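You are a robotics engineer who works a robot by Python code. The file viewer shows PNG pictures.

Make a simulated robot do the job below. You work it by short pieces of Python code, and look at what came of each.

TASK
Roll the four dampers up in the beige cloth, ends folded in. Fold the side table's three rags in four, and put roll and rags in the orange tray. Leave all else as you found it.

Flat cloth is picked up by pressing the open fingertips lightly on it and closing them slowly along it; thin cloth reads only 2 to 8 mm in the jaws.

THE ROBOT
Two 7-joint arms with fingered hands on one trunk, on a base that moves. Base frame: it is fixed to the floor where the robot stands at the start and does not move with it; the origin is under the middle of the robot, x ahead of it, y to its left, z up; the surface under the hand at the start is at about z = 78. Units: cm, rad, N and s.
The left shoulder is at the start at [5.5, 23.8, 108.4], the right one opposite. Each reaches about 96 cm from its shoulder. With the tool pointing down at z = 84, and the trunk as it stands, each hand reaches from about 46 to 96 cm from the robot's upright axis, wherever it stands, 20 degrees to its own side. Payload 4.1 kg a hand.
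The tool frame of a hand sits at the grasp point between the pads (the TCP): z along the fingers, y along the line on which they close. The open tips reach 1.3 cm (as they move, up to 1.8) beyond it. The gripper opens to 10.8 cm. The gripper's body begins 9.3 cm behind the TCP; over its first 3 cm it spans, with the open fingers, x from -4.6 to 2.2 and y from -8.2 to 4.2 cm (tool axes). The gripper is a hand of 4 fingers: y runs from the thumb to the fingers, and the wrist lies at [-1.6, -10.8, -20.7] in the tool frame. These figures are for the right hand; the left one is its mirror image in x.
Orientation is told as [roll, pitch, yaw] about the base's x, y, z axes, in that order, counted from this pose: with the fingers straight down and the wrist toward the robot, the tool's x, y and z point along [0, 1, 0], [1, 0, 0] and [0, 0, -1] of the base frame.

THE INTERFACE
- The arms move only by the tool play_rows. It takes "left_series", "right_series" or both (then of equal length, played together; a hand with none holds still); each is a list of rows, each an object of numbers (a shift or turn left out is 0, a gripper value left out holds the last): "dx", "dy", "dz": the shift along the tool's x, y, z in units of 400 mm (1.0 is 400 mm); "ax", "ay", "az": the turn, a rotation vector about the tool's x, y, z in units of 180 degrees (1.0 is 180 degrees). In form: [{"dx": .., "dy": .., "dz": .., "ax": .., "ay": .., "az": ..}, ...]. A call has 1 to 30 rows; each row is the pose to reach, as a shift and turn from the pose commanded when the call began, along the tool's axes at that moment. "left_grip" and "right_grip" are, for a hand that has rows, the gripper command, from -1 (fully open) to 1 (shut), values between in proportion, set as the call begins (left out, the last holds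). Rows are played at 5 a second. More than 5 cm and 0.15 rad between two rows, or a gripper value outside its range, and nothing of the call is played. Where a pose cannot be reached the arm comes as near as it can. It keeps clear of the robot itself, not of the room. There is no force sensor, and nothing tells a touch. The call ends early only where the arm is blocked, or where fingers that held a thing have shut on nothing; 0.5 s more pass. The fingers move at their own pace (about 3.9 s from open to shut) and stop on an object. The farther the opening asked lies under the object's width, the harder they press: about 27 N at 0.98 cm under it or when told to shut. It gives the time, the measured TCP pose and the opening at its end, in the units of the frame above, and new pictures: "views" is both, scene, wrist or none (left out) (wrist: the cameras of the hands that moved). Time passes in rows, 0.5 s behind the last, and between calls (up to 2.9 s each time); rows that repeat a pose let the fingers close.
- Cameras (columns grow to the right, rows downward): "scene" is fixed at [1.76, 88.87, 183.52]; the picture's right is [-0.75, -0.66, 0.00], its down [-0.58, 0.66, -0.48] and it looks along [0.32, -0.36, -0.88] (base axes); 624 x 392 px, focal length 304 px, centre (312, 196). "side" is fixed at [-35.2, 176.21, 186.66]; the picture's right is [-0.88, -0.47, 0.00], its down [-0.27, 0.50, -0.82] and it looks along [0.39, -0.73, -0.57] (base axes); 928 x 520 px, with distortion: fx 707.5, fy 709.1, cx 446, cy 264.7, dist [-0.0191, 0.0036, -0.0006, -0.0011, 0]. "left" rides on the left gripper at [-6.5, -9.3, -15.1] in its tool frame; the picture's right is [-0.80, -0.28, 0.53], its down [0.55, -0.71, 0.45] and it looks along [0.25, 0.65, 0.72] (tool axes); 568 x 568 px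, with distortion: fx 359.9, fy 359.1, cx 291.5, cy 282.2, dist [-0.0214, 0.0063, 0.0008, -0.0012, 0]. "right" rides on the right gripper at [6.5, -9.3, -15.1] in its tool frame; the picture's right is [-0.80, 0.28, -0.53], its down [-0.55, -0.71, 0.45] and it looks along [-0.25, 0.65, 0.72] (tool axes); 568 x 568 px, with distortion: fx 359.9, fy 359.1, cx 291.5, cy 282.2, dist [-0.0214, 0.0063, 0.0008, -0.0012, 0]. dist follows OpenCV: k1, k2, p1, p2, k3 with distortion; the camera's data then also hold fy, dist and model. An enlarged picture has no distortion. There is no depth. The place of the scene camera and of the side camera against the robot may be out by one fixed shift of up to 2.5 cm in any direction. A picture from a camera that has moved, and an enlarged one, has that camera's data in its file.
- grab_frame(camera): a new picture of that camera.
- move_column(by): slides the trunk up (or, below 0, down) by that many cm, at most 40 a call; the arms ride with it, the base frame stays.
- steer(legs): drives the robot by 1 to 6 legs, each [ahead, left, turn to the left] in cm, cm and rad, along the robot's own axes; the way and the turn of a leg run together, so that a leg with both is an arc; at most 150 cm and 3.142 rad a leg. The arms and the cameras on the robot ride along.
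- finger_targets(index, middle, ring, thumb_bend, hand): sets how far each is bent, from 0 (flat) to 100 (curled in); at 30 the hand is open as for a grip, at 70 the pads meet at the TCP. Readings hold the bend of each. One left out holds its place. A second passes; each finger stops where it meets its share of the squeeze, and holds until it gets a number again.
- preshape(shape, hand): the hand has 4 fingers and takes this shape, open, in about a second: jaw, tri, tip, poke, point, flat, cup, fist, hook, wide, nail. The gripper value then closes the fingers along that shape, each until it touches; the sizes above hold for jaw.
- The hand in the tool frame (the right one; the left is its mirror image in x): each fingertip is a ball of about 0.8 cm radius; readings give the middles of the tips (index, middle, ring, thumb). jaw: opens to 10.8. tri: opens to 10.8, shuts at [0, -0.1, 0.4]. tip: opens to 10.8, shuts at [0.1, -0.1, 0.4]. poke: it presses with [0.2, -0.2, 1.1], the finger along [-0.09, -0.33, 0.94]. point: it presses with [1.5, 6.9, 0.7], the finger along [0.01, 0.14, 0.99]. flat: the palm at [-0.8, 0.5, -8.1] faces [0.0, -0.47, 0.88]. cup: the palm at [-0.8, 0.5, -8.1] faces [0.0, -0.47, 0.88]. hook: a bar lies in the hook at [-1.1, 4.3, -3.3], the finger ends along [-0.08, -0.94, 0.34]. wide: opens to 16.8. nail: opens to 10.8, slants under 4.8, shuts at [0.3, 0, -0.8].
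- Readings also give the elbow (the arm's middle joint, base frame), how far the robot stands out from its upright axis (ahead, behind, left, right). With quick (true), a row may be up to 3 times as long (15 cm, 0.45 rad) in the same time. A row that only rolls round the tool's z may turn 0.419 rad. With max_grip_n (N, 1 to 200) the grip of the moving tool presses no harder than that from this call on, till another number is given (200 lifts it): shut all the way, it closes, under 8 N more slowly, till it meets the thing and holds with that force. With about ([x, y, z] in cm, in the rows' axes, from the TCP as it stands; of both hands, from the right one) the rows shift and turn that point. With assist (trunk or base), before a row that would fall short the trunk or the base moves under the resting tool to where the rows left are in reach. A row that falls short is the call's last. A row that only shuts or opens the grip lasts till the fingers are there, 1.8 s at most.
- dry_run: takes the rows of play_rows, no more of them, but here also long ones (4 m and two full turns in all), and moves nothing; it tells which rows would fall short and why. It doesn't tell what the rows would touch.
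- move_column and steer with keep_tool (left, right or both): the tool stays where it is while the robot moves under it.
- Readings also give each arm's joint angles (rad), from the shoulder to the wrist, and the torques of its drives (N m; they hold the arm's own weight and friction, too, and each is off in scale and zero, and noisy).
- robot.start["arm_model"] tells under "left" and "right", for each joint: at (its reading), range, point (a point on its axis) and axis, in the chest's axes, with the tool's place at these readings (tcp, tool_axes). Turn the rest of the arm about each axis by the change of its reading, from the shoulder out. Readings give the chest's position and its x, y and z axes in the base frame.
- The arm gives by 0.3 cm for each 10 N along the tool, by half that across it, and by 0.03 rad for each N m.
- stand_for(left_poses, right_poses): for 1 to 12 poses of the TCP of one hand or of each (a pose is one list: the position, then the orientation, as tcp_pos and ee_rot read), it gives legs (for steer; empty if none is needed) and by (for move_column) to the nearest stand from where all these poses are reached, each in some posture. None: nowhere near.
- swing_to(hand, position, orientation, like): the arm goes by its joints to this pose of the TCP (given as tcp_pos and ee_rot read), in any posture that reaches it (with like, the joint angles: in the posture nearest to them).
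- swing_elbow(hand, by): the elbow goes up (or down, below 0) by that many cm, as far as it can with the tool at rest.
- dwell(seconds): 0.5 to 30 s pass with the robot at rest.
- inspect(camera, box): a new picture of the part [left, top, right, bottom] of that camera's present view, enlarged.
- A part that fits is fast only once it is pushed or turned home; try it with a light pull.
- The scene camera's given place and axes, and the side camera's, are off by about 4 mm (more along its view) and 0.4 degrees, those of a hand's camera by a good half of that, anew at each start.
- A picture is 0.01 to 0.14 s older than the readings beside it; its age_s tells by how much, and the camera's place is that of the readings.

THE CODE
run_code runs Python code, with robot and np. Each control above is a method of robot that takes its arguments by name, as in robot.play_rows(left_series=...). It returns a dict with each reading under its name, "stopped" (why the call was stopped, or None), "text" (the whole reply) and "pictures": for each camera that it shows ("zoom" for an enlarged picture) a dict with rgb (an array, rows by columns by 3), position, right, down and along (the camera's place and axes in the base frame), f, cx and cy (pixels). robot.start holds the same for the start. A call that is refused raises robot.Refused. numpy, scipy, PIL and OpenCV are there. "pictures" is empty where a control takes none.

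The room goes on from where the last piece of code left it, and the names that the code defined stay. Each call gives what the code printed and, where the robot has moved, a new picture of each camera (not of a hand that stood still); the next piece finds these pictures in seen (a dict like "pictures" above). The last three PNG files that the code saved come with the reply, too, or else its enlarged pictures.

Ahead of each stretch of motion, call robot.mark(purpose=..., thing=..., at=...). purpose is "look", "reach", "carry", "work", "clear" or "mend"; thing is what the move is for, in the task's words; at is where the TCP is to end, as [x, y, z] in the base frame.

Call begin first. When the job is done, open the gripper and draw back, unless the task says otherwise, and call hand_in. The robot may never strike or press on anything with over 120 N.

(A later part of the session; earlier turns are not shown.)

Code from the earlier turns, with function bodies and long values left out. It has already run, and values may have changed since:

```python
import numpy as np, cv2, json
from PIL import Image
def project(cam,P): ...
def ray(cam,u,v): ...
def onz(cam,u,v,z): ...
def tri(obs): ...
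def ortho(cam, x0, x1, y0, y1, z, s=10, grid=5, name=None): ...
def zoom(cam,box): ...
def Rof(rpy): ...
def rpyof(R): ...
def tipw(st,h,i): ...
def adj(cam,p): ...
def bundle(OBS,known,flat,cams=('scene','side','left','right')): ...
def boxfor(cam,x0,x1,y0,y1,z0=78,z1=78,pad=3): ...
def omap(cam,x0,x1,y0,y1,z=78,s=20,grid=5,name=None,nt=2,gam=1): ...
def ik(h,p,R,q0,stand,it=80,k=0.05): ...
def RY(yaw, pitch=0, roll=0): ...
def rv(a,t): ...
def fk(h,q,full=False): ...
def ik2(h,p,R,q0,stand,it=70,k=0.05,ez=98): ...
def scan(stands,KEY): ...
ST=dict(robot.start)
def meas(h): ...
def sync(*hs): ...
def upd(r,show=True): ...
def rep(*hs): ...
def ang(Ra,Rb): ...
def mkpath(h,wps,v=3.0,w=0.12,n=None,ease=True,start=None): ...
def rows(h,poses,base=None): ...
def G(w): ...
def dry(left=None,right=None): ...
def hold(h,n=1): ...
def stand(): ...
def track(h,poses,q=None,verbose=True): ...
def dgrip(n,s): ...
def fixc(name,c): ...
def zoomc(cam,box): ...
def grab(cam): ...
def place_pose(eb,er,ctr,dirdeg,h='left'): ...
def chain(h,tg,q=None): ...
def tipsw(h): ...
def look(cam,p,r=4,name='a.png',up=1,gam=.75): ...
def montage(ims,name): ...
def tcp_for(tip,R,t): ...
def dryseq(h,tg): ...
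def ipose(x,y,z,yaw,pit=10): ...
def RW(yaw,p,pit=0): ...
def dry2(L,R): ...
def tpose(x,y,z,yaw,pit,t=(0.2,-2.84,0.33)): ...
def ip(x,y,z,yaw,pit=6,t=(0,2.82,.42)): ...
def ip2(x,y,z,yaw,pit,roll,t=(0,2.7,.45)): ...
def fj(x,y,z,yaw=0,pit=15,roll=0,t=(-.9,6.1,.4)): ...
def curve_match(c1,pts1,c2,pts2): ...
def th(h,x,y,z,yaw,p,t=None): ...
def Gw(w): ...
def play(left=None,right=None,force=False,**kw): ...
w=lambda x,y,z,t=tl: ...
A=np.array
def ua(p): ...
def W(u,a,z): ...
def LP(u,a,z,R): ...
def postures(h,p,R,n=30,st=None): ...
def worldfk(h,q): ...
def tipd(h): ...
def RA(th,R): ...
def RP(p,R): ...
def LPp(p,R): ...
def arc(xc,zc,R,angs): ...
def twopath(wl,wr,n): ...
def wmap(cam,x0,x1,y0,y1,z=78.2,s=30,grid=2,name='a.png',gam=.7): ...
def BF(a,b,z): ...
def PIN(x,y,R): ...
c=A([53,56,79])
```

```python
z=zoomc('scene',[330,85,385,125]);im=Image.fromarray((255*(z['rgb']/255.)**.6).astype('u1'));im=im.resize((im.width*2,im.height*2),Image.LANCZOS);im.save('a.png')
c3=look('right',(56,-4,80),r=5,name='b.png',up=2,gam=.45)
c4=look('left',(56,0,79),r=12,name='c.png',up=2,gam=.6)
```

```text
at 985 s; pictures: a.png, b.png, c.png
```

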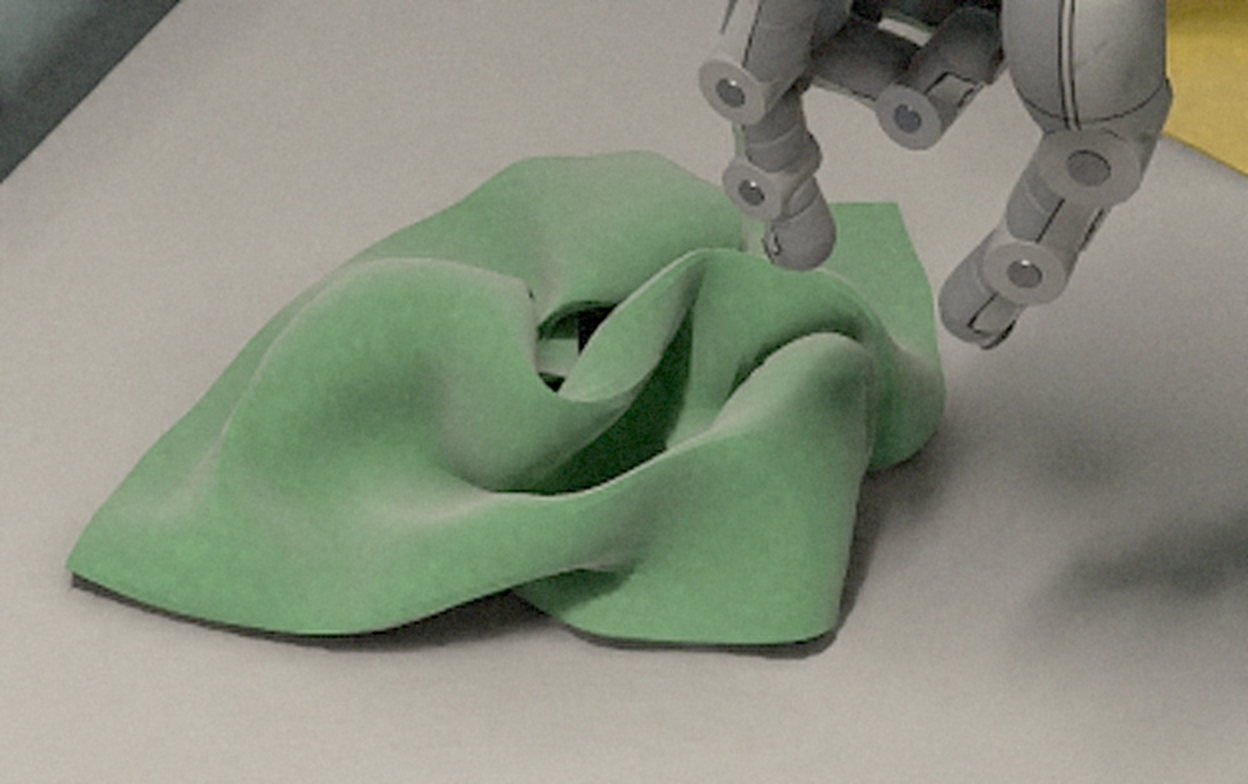

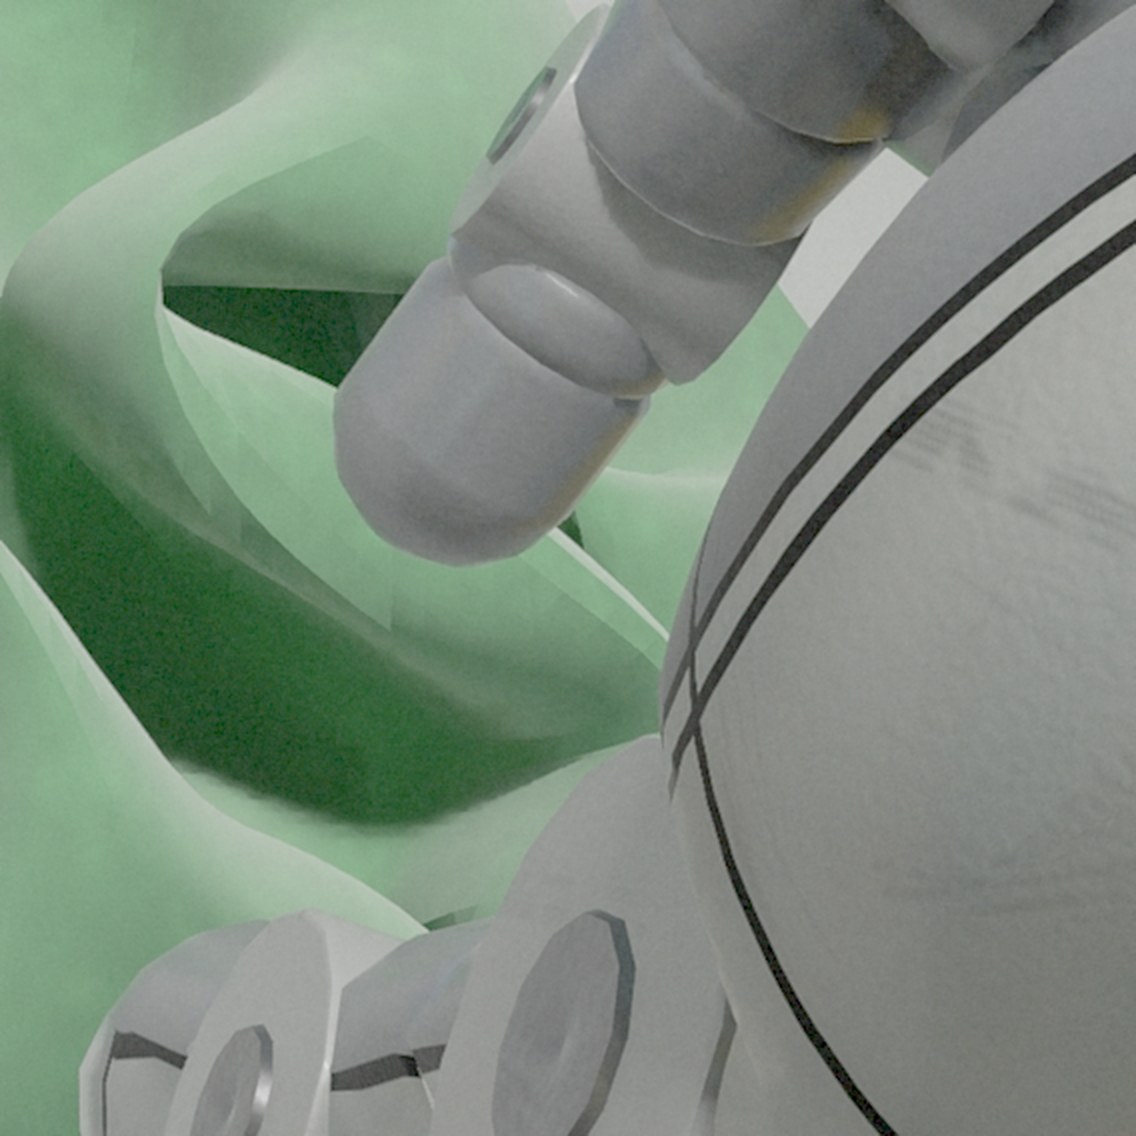

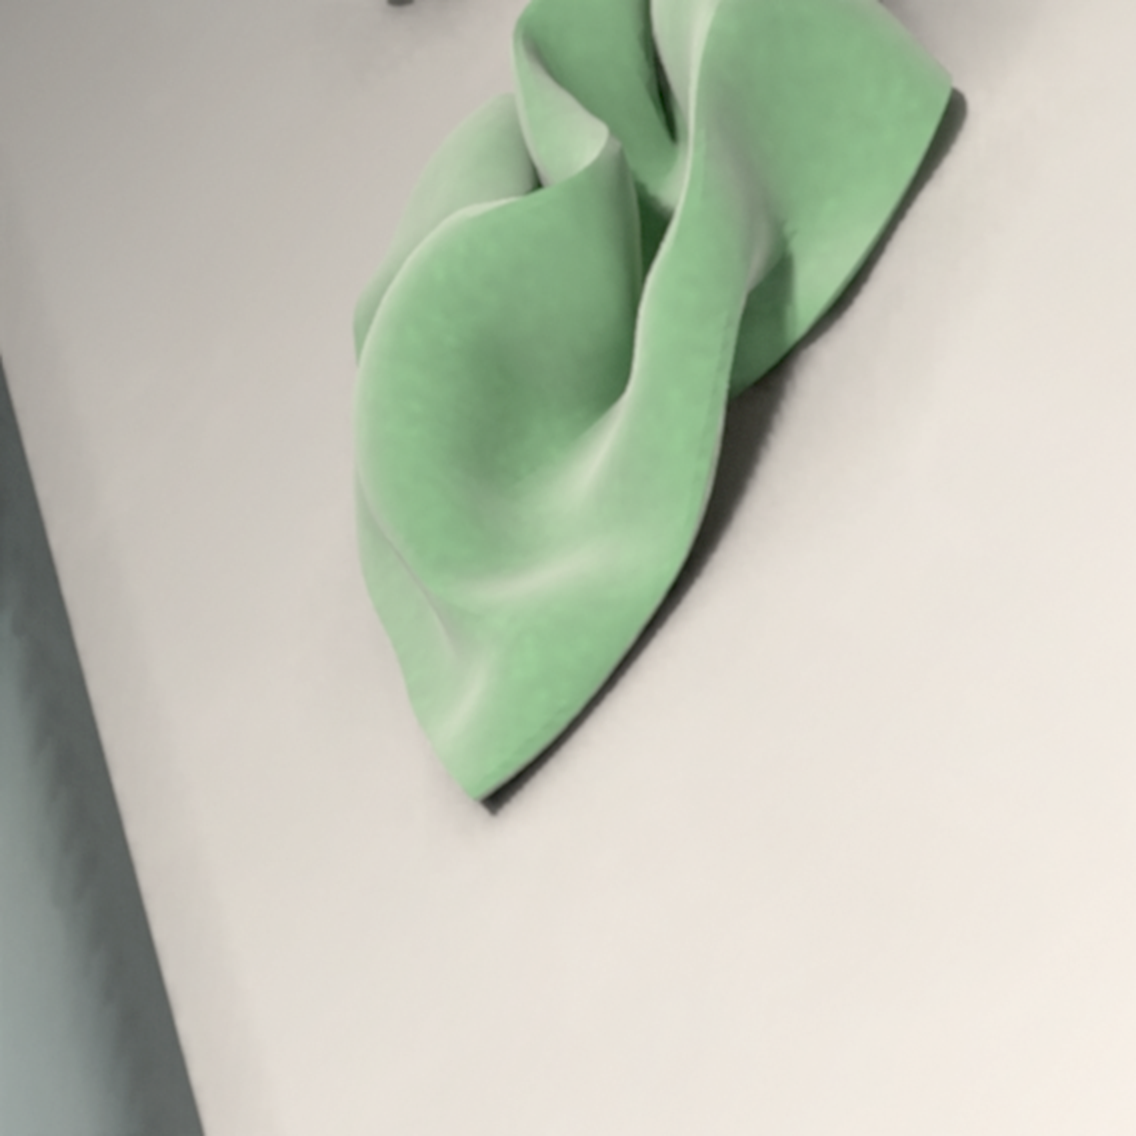

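```python
c1=look('side',(55,-2,79),r=9,name=None);c3=look('right',(55,0,79),r=12,name=None);c4=look('left',(56,0,79),r=12,name=None)
g1,e=tri([(c1,194,356),(c3,388/2,145/2),(c4,478/2,797/2)]);print(g1,e)
print(tri([(c1,646,331),(c4,952/2,88/2)]))
ims=[]
for c_ in (c3,c4):
    cc=dict(c_);cc['rgb']=np.array(c_['im']);ims.append(ortho(cc,44,66,-6,12,78.6,30,2))
im=Image.new('RGB',(1080,660));im.paste(ims[0],(0,0));im.paste(ims[1],(540,0));im.save('a.png')
```

```text
[61.    9.31 78.52] [0.14 0.05 0.17]
(array([46.63, -0.71, 78.45]), array([0.13, 0.13]))
at 985 s; pictures: a.png
```

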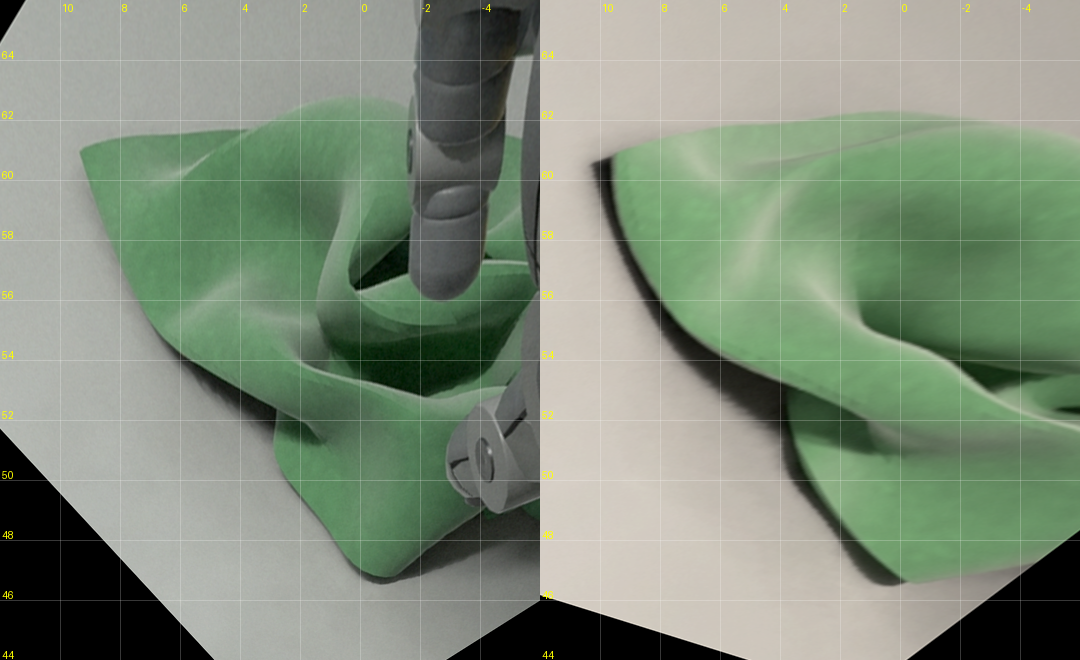

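```python
RL=RY(-82);gl=A([59.5,5.6,78.97])
robot.mark(purpose='reach',thing="green rag's far-left corner",at=list(gl))
L=mkpath('left',[(A([55,32,92]),RY(-80,5)),(gl+[0,2,6],RL),(gl+[0,0,2.5],RL)],v=3.2)
print(len(L));play(L,None,lw=2.7)
rep('left');print(tipsw('left'))
look('left',gl,r=7,name='a.png',gam=.7)
```

```text
18
left [59.56  5.84 81.55] cmd [59.5   5.6  81.47] rpy [  0.    -0.11 -81.7 ] w 2.58 elb [30.1, 30.2, 113.3] 
   tips [[0.03, 2.11, 0.35], [0.88, -0.49, -5.1], [2.77, -0.61, -6.03], [0.14, -2.07, 0.27]] 
   q [1.342, 0.211, -1.93, 0.473, -0.325, 0.866, 1.637] tq [27.09, 5.2, 3.62, -4.65, 1.58, 0.1, -0.06]
[array([59.89,  3.76, 81.2 ]), array([59.4 ,  7.91, 81.28])]
at 990 s; pictures: scene, left, side, a.png
```

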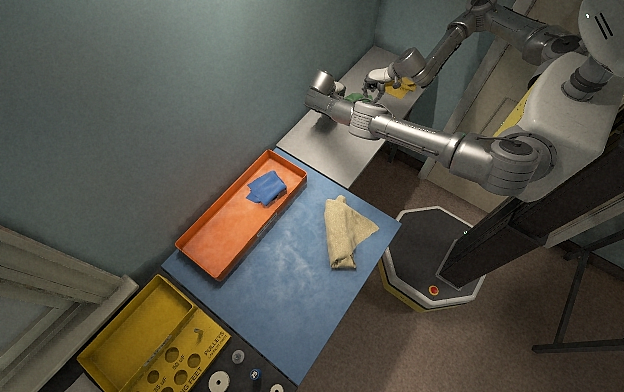

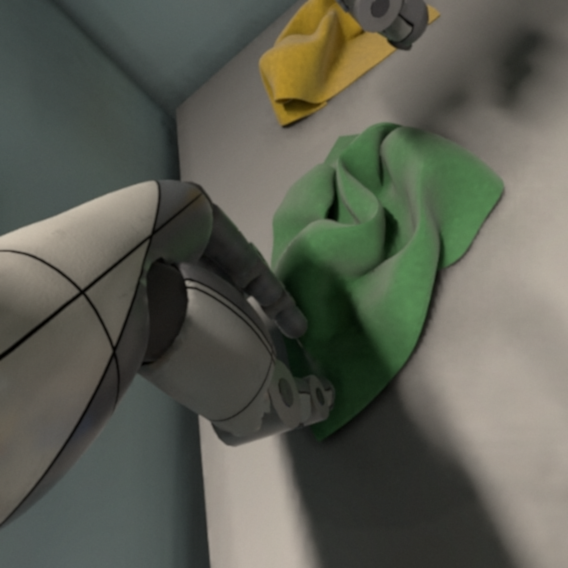

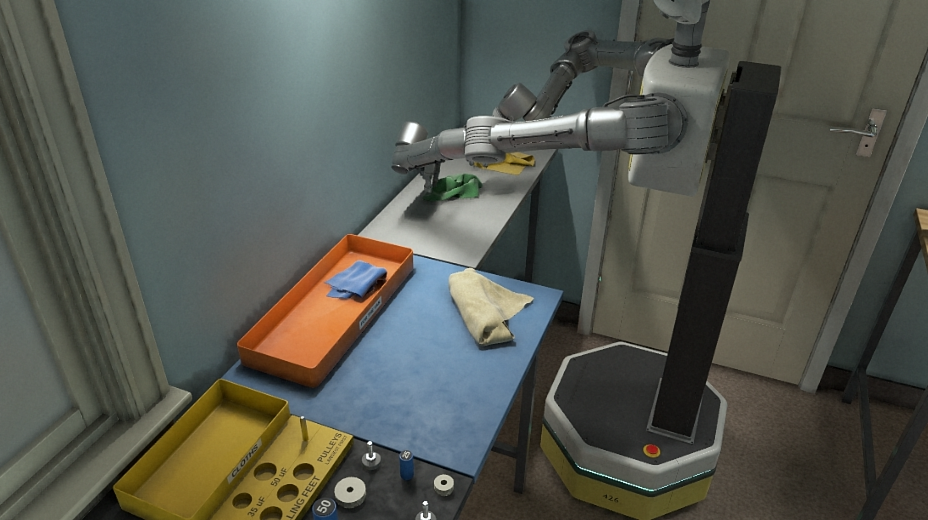

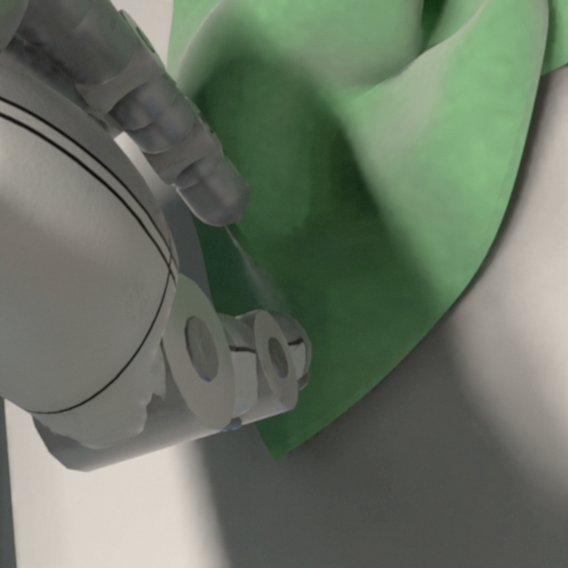

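```python
play(mkpath('left',[(gl+[0,-.1,0],RL)],n=5),None);print(tipsw('left'))
play(hold('left',10),None,left_grip=1,max_grip_n=7)
print(tipd('left'))
robot.mark(purpose='work',thing="green rag (draw it out by its corner)",at=list(gl+[-1,2,3.5]))
L=hold('left',2)+mkpath('left',[(gl+[-1,2,3.5],RL)],n=5)
play(L,None,left_grip=1,max_grip_n=16)
print(tipd('left'))
look('left',gl+[-2,0,2],r=9,name='a.png',gam=.7)
```

```text
[array([60.04,  3.79, 78.97]), array([59.61,  7.88, 79.04])]
1.76
1.64
at 998 s; pictures: scene, left, side, a.png
```

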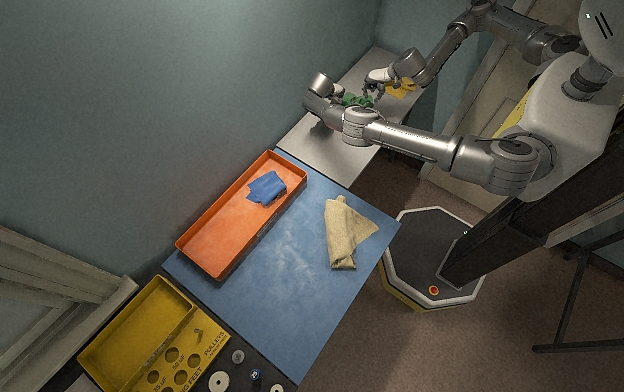

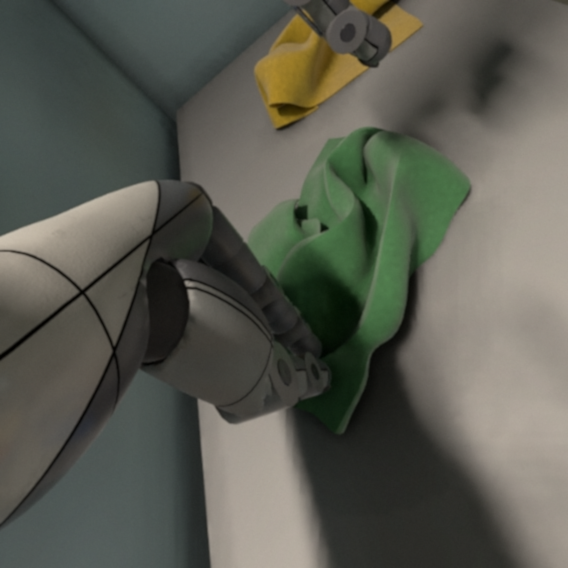

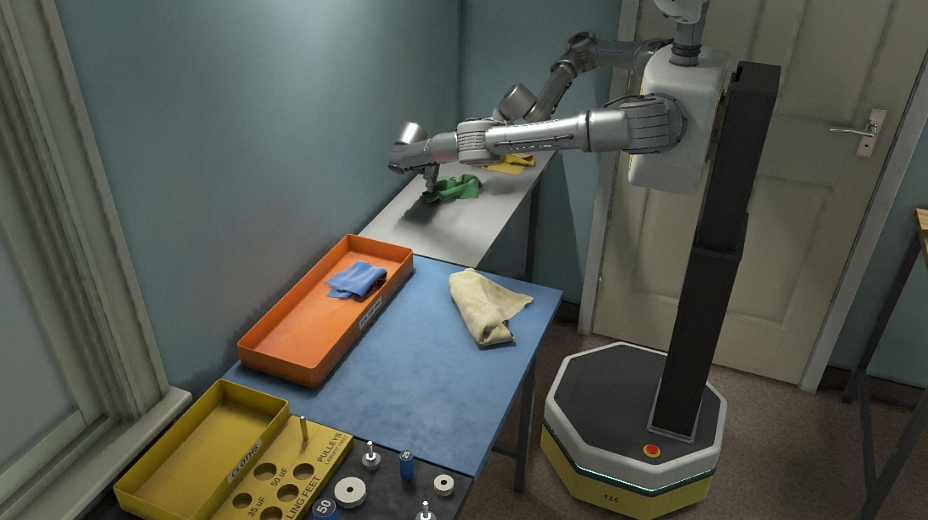

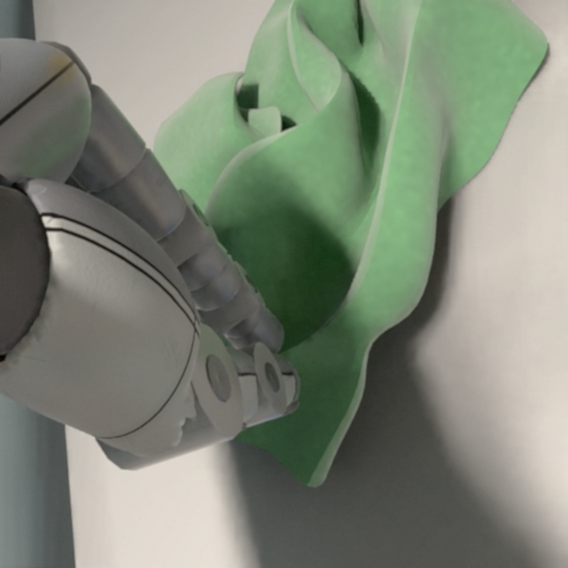

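```python
robot.mark(purpose='work',thing="green rag (draw it out by its corner)",at=[45,31.5,83])
L=mkpath('left',[(A([54,18,83]),RY(-55)),(A([45,31.5,83]),RY(-12))],v=2)
print(len(L));play(L,None)
print(tipd('left'));rep('left')
c=A([49,14,79])
c1=look('side',c,r=13,name='a.png',gam=.7)
c2=look('scene',c,r=16,name='b.png',up=2,gam=.7)
c3=wmap('right',36,66,-6,34,78.5,s=24,name='c.png')
```

```text
17
1.5
left [45.03 31.73 82.94] cmd [45.  31.5 83. ] rpy [ -0.11  -0.11 -11.57] w 0.0 elb [24.7, 51.5, 132.0] 
   tips [[-0.34, 0.27, 0.41], [0.87, -0.27, -6.37], [2.66, -0.57, -7.06], [0.03, -1.18, 0.38]] 
   q [1.679, 0.892, -2.539, 1.906, -0.131, -0.538, 2.452] tq [21.62, 4.63, 3.59, -0.76, -0.48, -0.84, 0.0]
at 1004 s; pictures: scene, left, side, a.png, b.png, c.png
```

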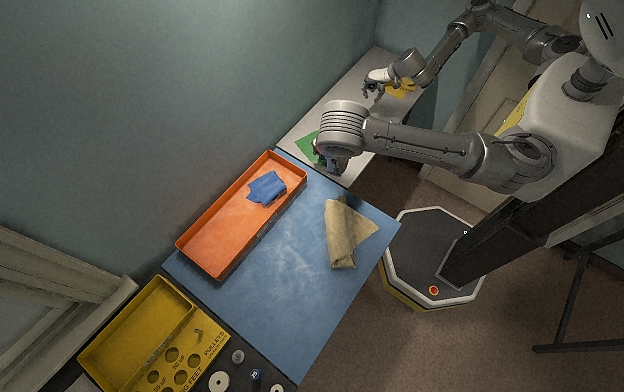

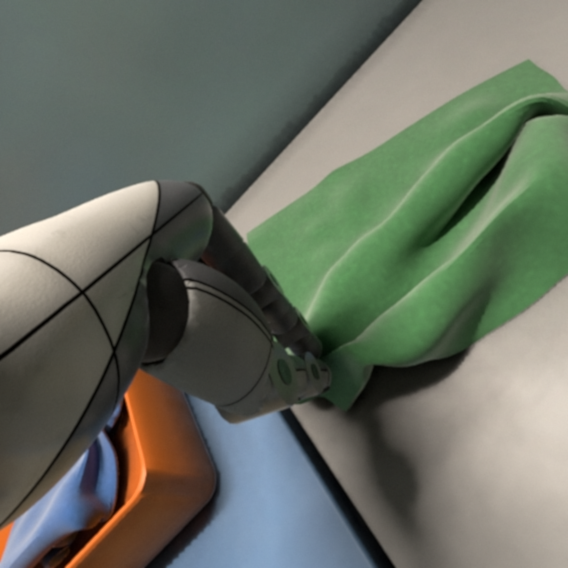

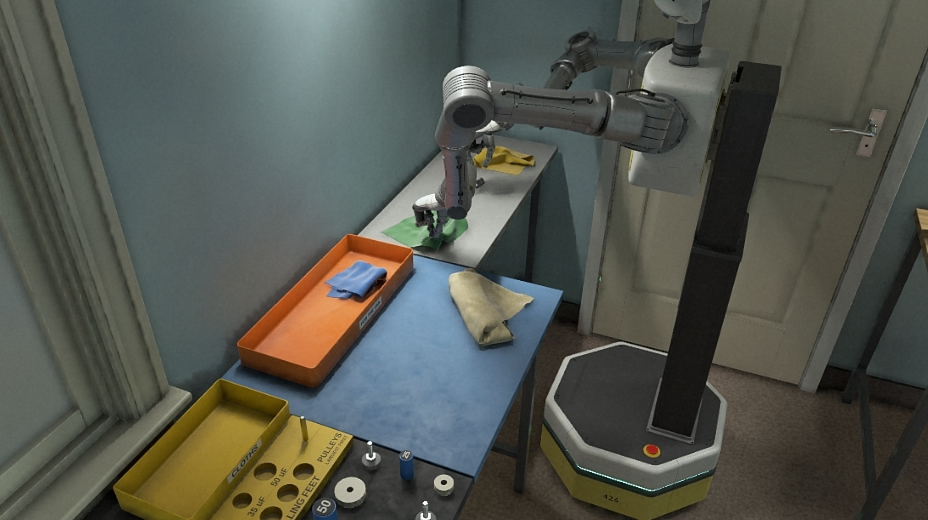

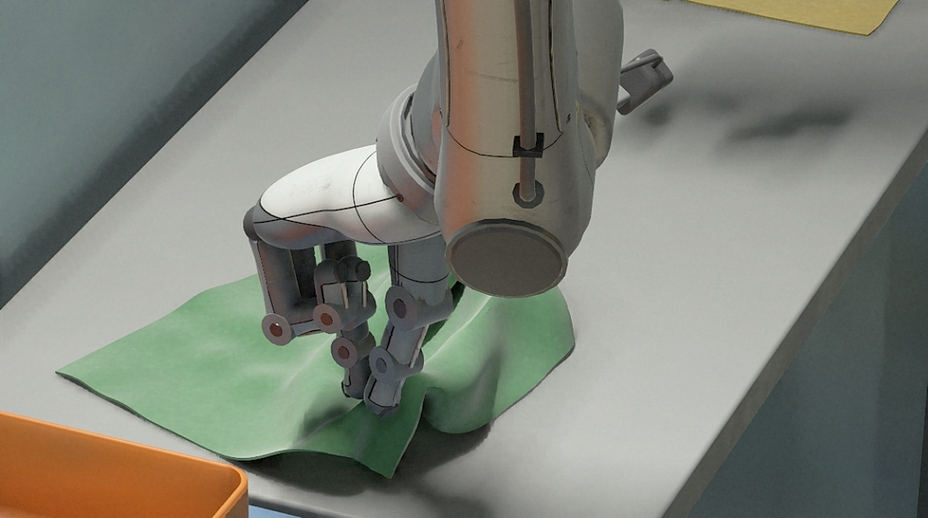

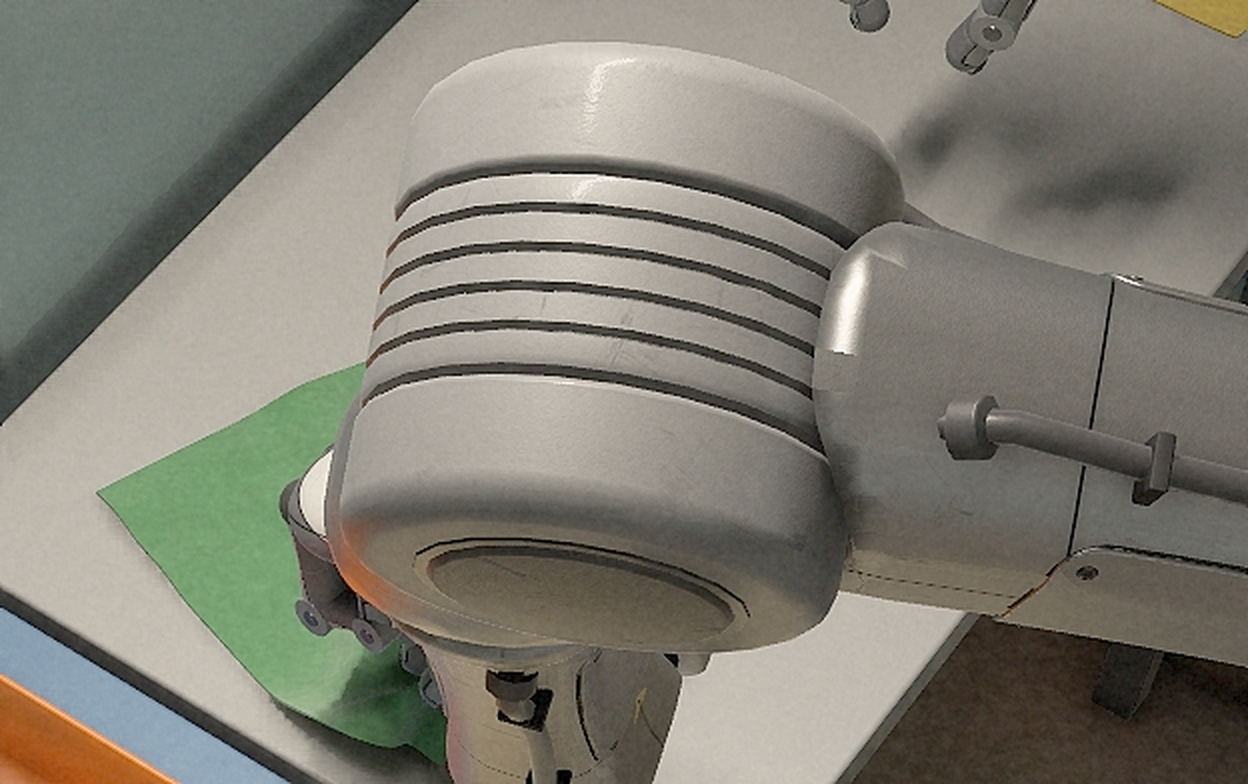

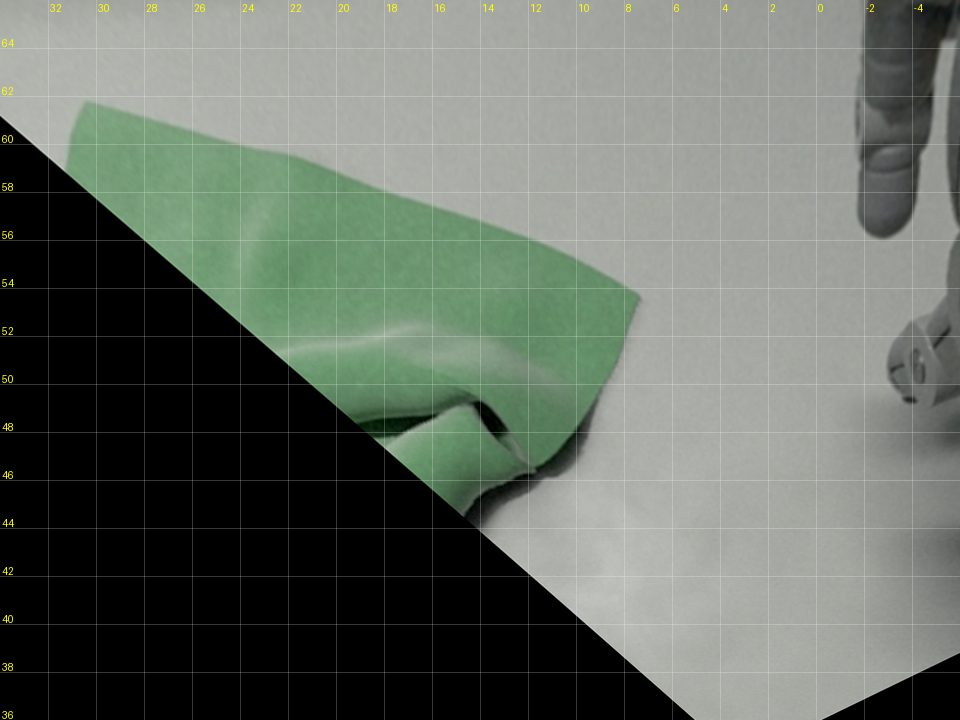

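```python
robot.mark(purpose='reach',thing="green rag's near-right corner",at=[46,9,87])
play(None,mkpath('right',[(A([46,8,87]),RY(5,-5))],v=2))
print(ST['right_elbow'])
c3=look('right',(46,16,79),r=11,name='a.png',up=2,gam=.65)
c4=look('left',(46,20,79),r=12,name='b.png',up=2,gam=.65)
wmap('right',34,66,2,36,78.5,s=24,name='c.png')
```

```text
[31.2, -28.2, 111.7]
at 1007 s; pictures: scene, right, side, a.png, b.png, c.png
```

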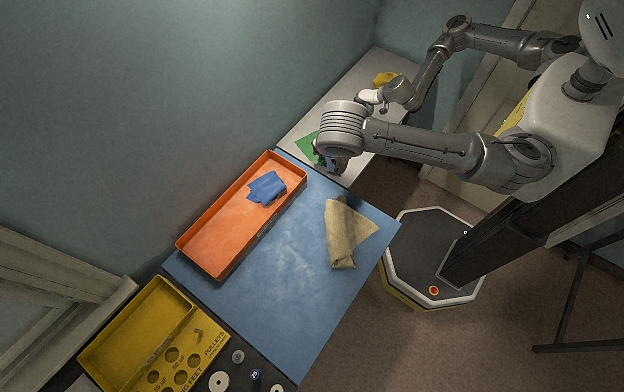

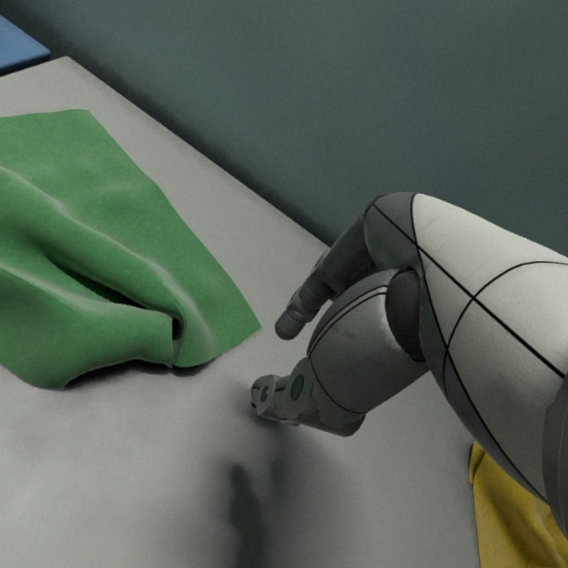

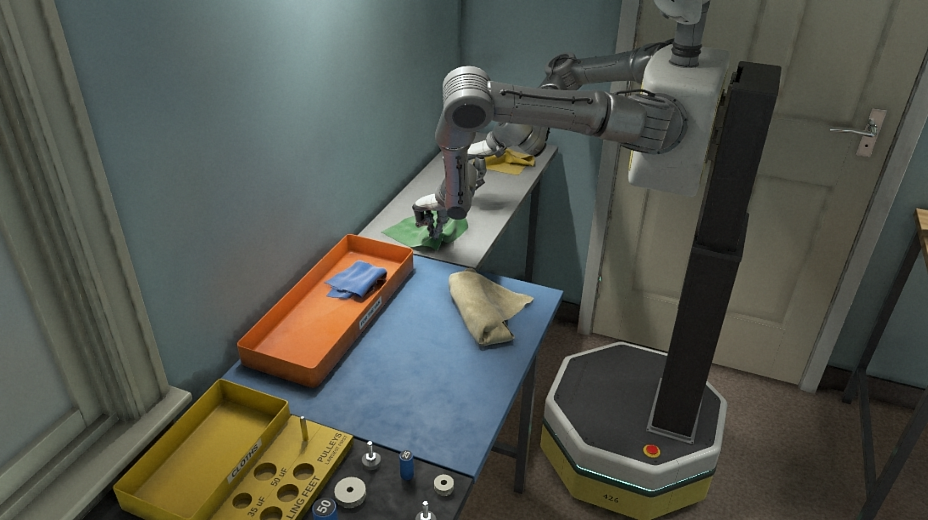

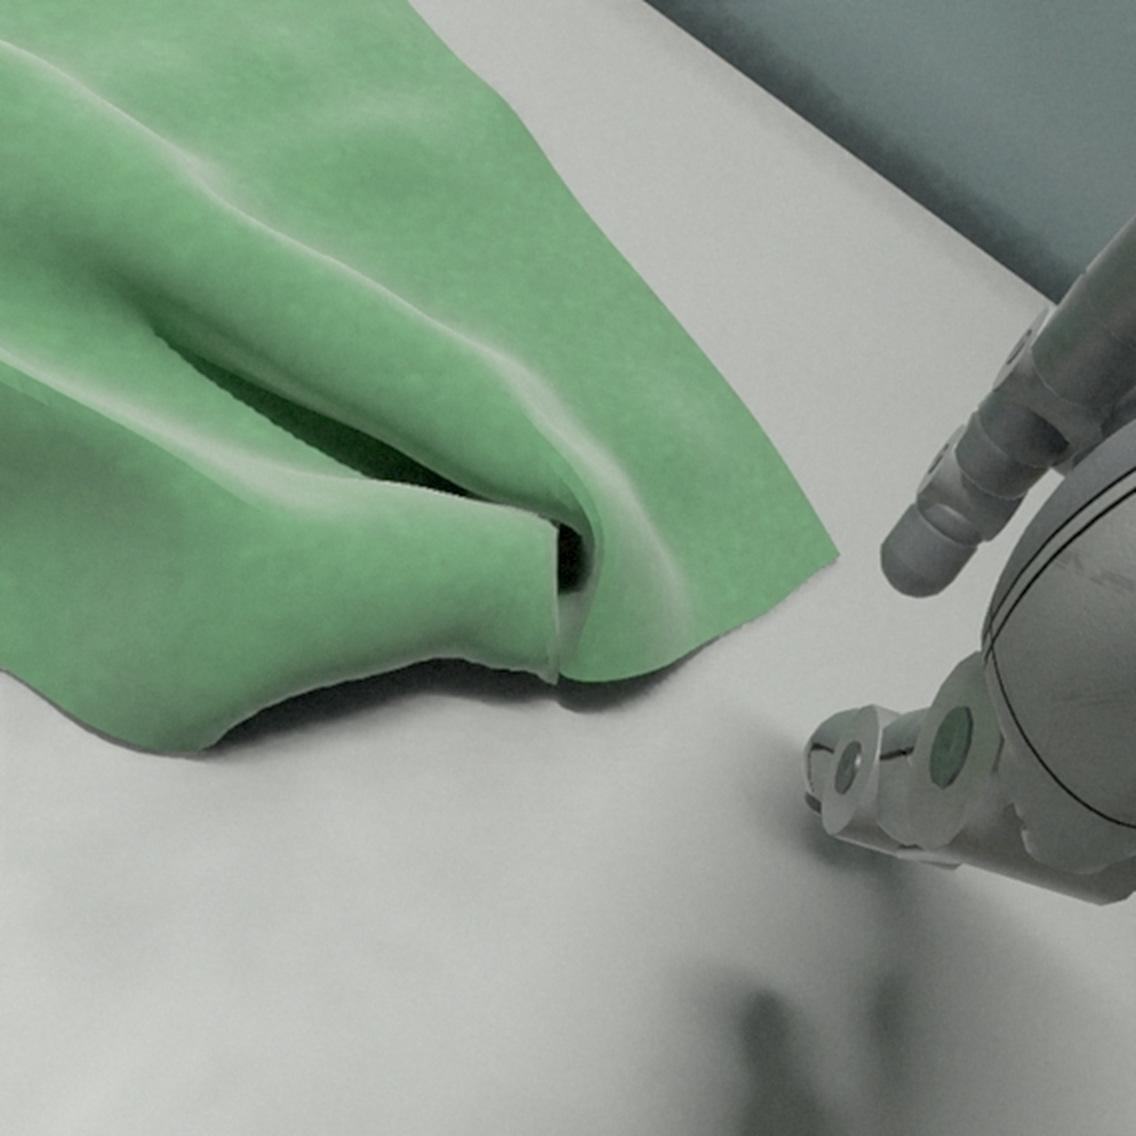

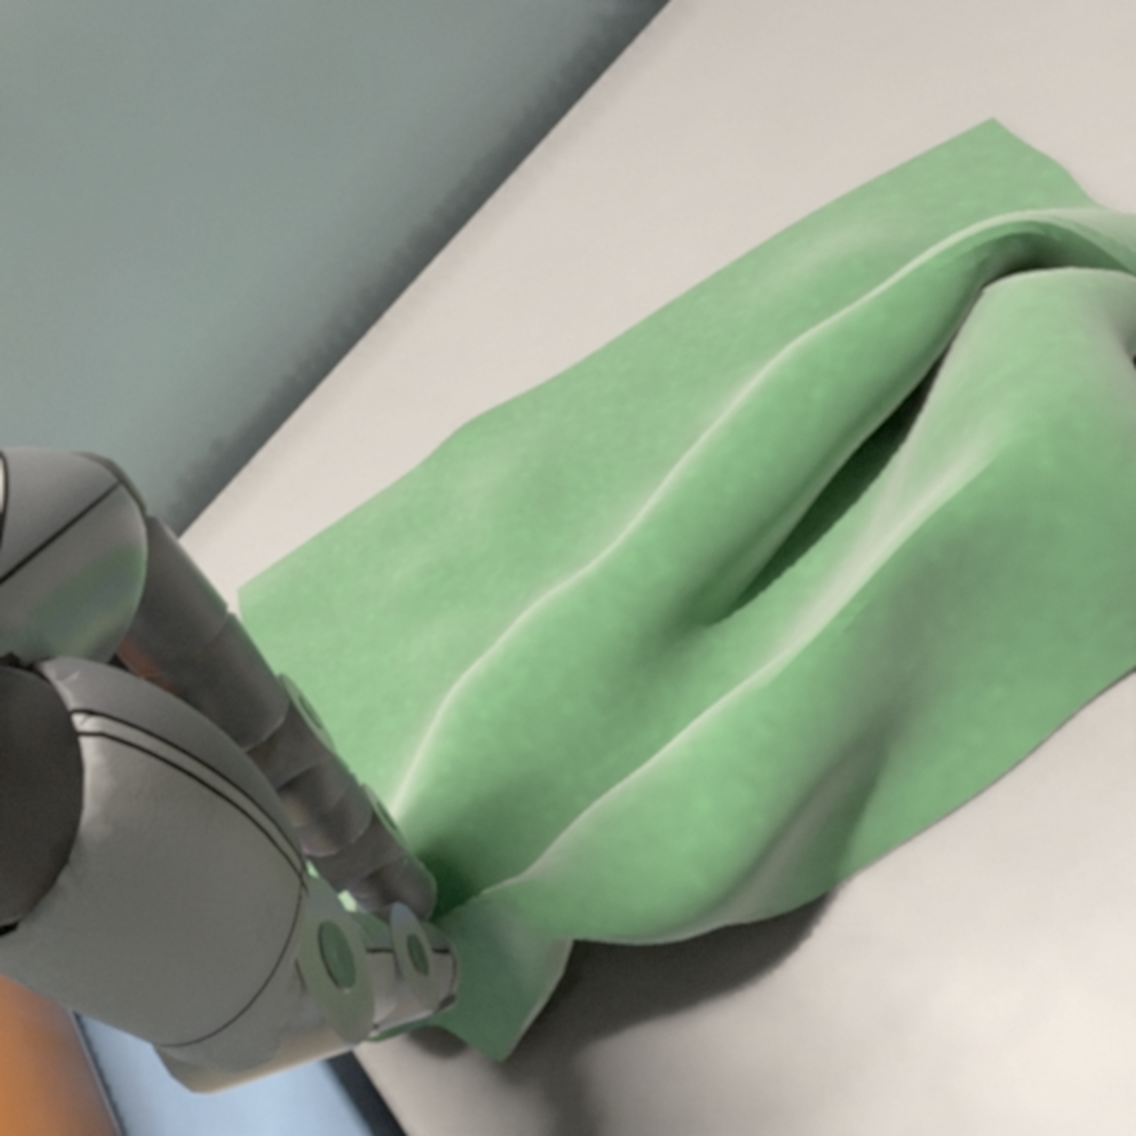

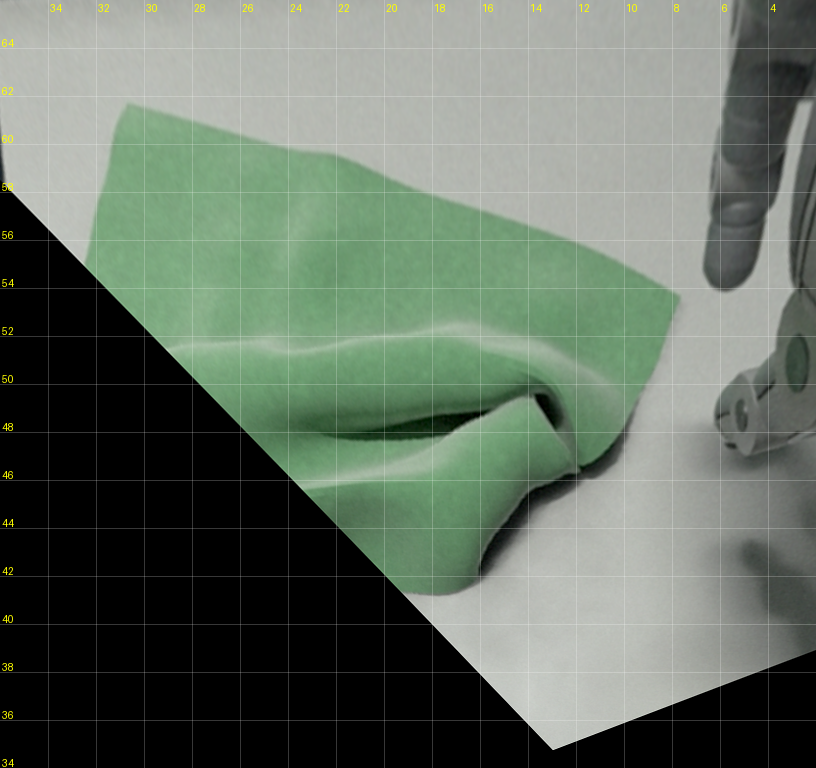

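```python
robot.mark(purpose='clear',thing="green rag's near-left corner",at=[45,31.5,84])
play(mkpath('left',[(A([44.3,31.5,81.5]),RY(-12))],n=4),None,lw=2.7)
RL=RY(-14);RR=RY(-24)
gl=A([58.1,30.45,78.97]);gr=A([51.2,9.9,79.0])
robot.mark(purpose='reach',thing="green rag's two far corners",at=list(gl))
wl=[(A([45,31.5,85.5]),RY(-12)),(A([54,31,85.5]),RL),(gl+[0,0,3],RL)]
wr=[(A([47,8.3,86.7]),RY(-2,-4)),(A([50,9.3,85]),RY(-18)),(gr+[0,0,3],RR)]
L,R_=twopath(wl,wr,16);play(L,R_,rw=2.7)
rep();print(tipsw('left'),tipsw('right'))
wmap('right',40,66,2,26,s=30,name='b.png')
wmap('left',40,66,16,40,s=30,name='c.png')
```

```text
left [58.12 30.72 81.94] cmd [58.1  30.45 81.97] rpy [ -0.11  -0.11 -13.81] w 2.75 elb [26.5, 49.8, 125.2] 
   tips [[-0.05, 2.03, 0.41], [0.86, -0.4, -5.06], [2.7, -0.72, -5.96], [0.1, -2.25, 0.3]] 
   q [1.497, 0.801, -2.217, 1.515, 0.396, -0.328, 1.829] tq [24.35, 7.27, 5.46, -2.87, -0.62, -0.35, 0.01]
right [51.23 10.04 81.97] cmd [51.2  9.9 82. ] rpy [ -0.17   0.23 -24.01] w 2.62 elb [31.6, -19.7, 108.0] 
   tips [[0.01, 2.14, 0.37], [-0.87, -0.35, -5.09], [-2.65, -0.67, -5.94], [-0.07, -2.16, 0.36]] 
   q [1.103, 0.41, -1.461, 1.637, 0.55, -1.628, 2.026] tq [22.67, 5.76, 10.37, 4.29, -1.38, -0.31, -0.22]
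[array([60.08, 30.19, 81.53]), array([55.96, 31.35, 81.64])] [array([53.19,  9.18, 81.59]), array([49.23, 10.85, 81.62])]
at 1012 s; pictures: scene, right, left, side, b.png, c.png
```

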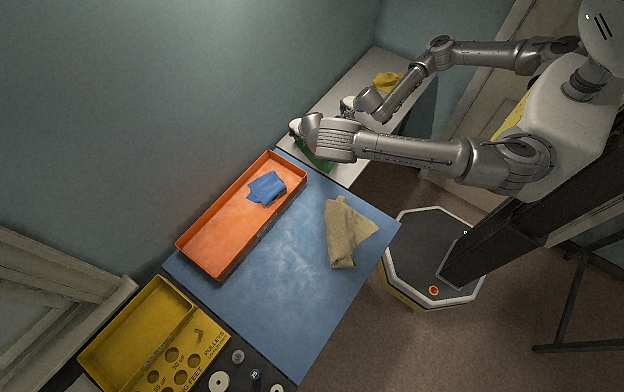

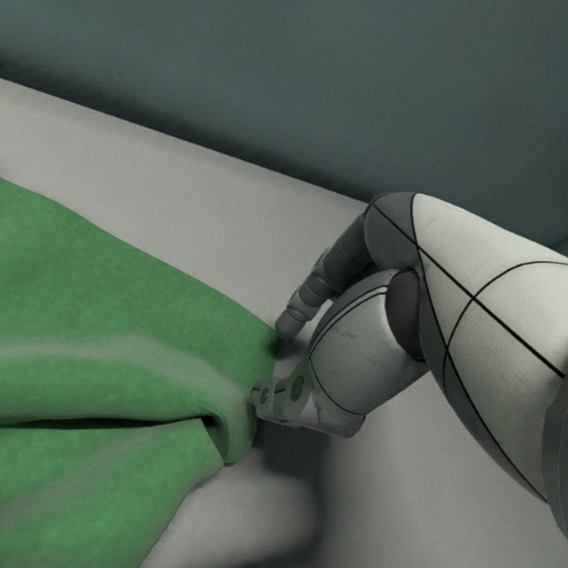

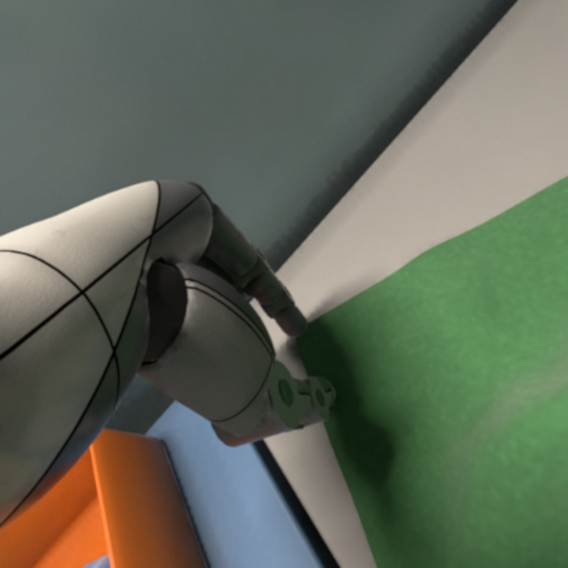

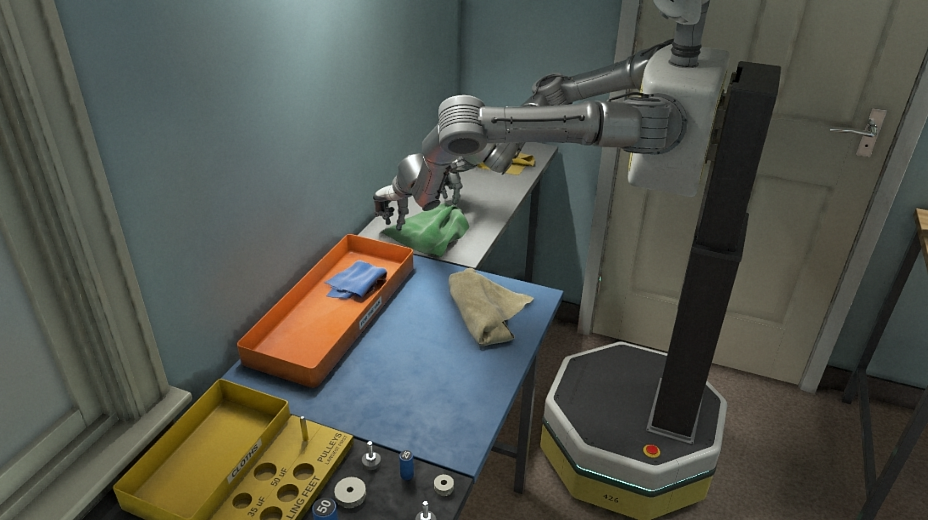

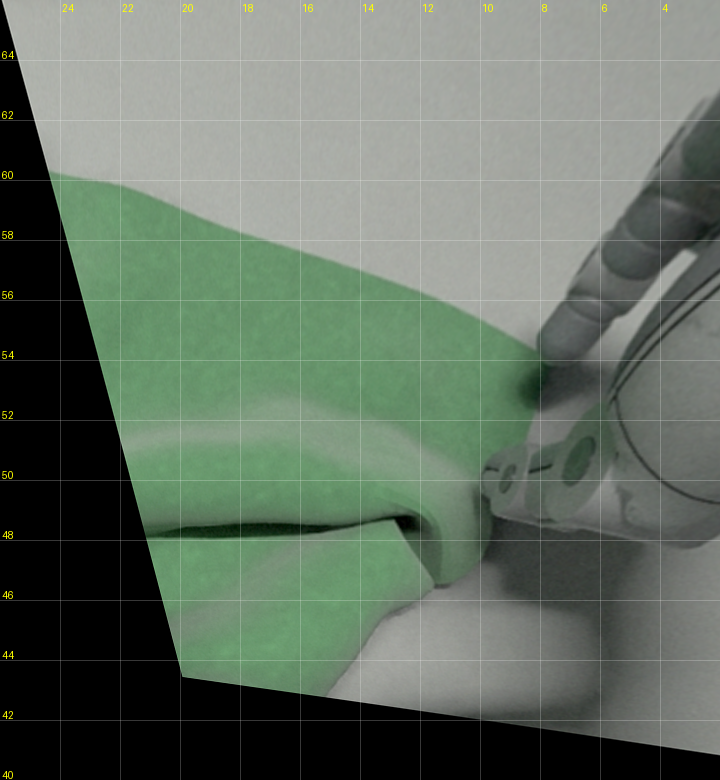

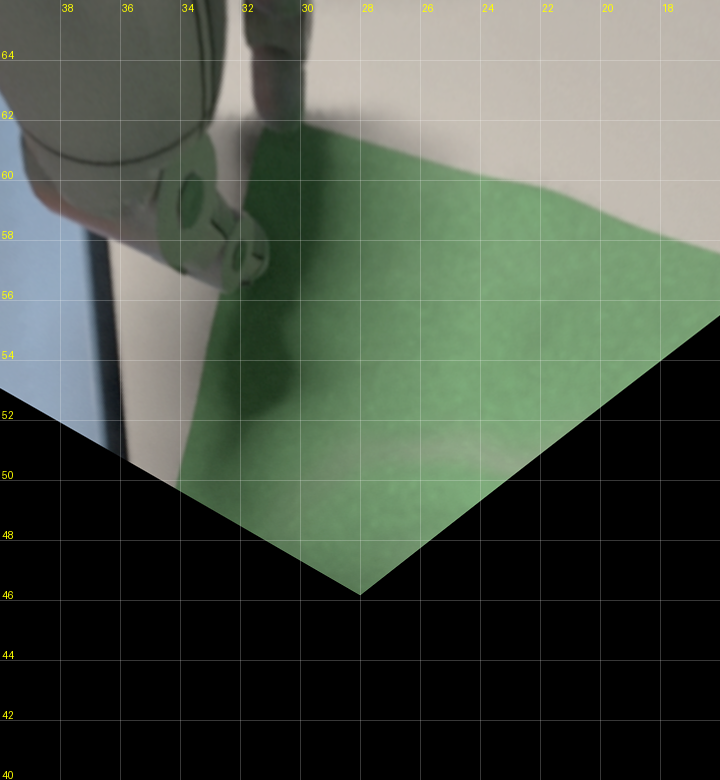

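```python
def pinch2(gl,RL,gr,RR,thing,n=6,nc=10,lift=3,F=16):
    L=mkpath('left',[(gl,RL)],n=n);R_=mkpath('right',[(gr,RR)],n=n)
    play(L,R_);print(tipsw('left'),tipsw('right'))
    play(hold('left',nc),hold('right',nc),left_grip=1,right_grip=1,max_grip_n=7)
    print(tipd('left'),tipd('right'))
    robot.mark(purpose='work',thing=thing,at=list(gl+[0,0,lift]))
    L=hold('left',2)+mkpath('left',[(gl+[0,0,lift],RL)],n=5);R_=hold('right',2)+mkpath('right',[(gr+[0,0,lift],RR)],n=5)
    play(L,R_,left_grip=1,right_grip=1,max_grip_n=F)
    print(tipd('left'),tipd('right'))
    look('right',gr+[0,0,2],r=7,name='a.png',gam=.7);look('left',gl+[0,0,2],r=7,name='b.png',gam=.7)
gl=A([58.6,30.4,78.97]);gr=A([51.5,9.6,79.0])
pinch2(gl,RL,gr,RR,"green rag (lift to hang open)")
```

```text
[array([60.6 , 30.17, 78.96]), array([56.48, 31.33, 79.05])] [array([53.47,  9.  , 79.04]), array([49.35, 10.67, 79.16])]
1.09 1.66
1.07 1.43
at 1020 s; pictures: scene, right, left, side, a.png, b.png
```

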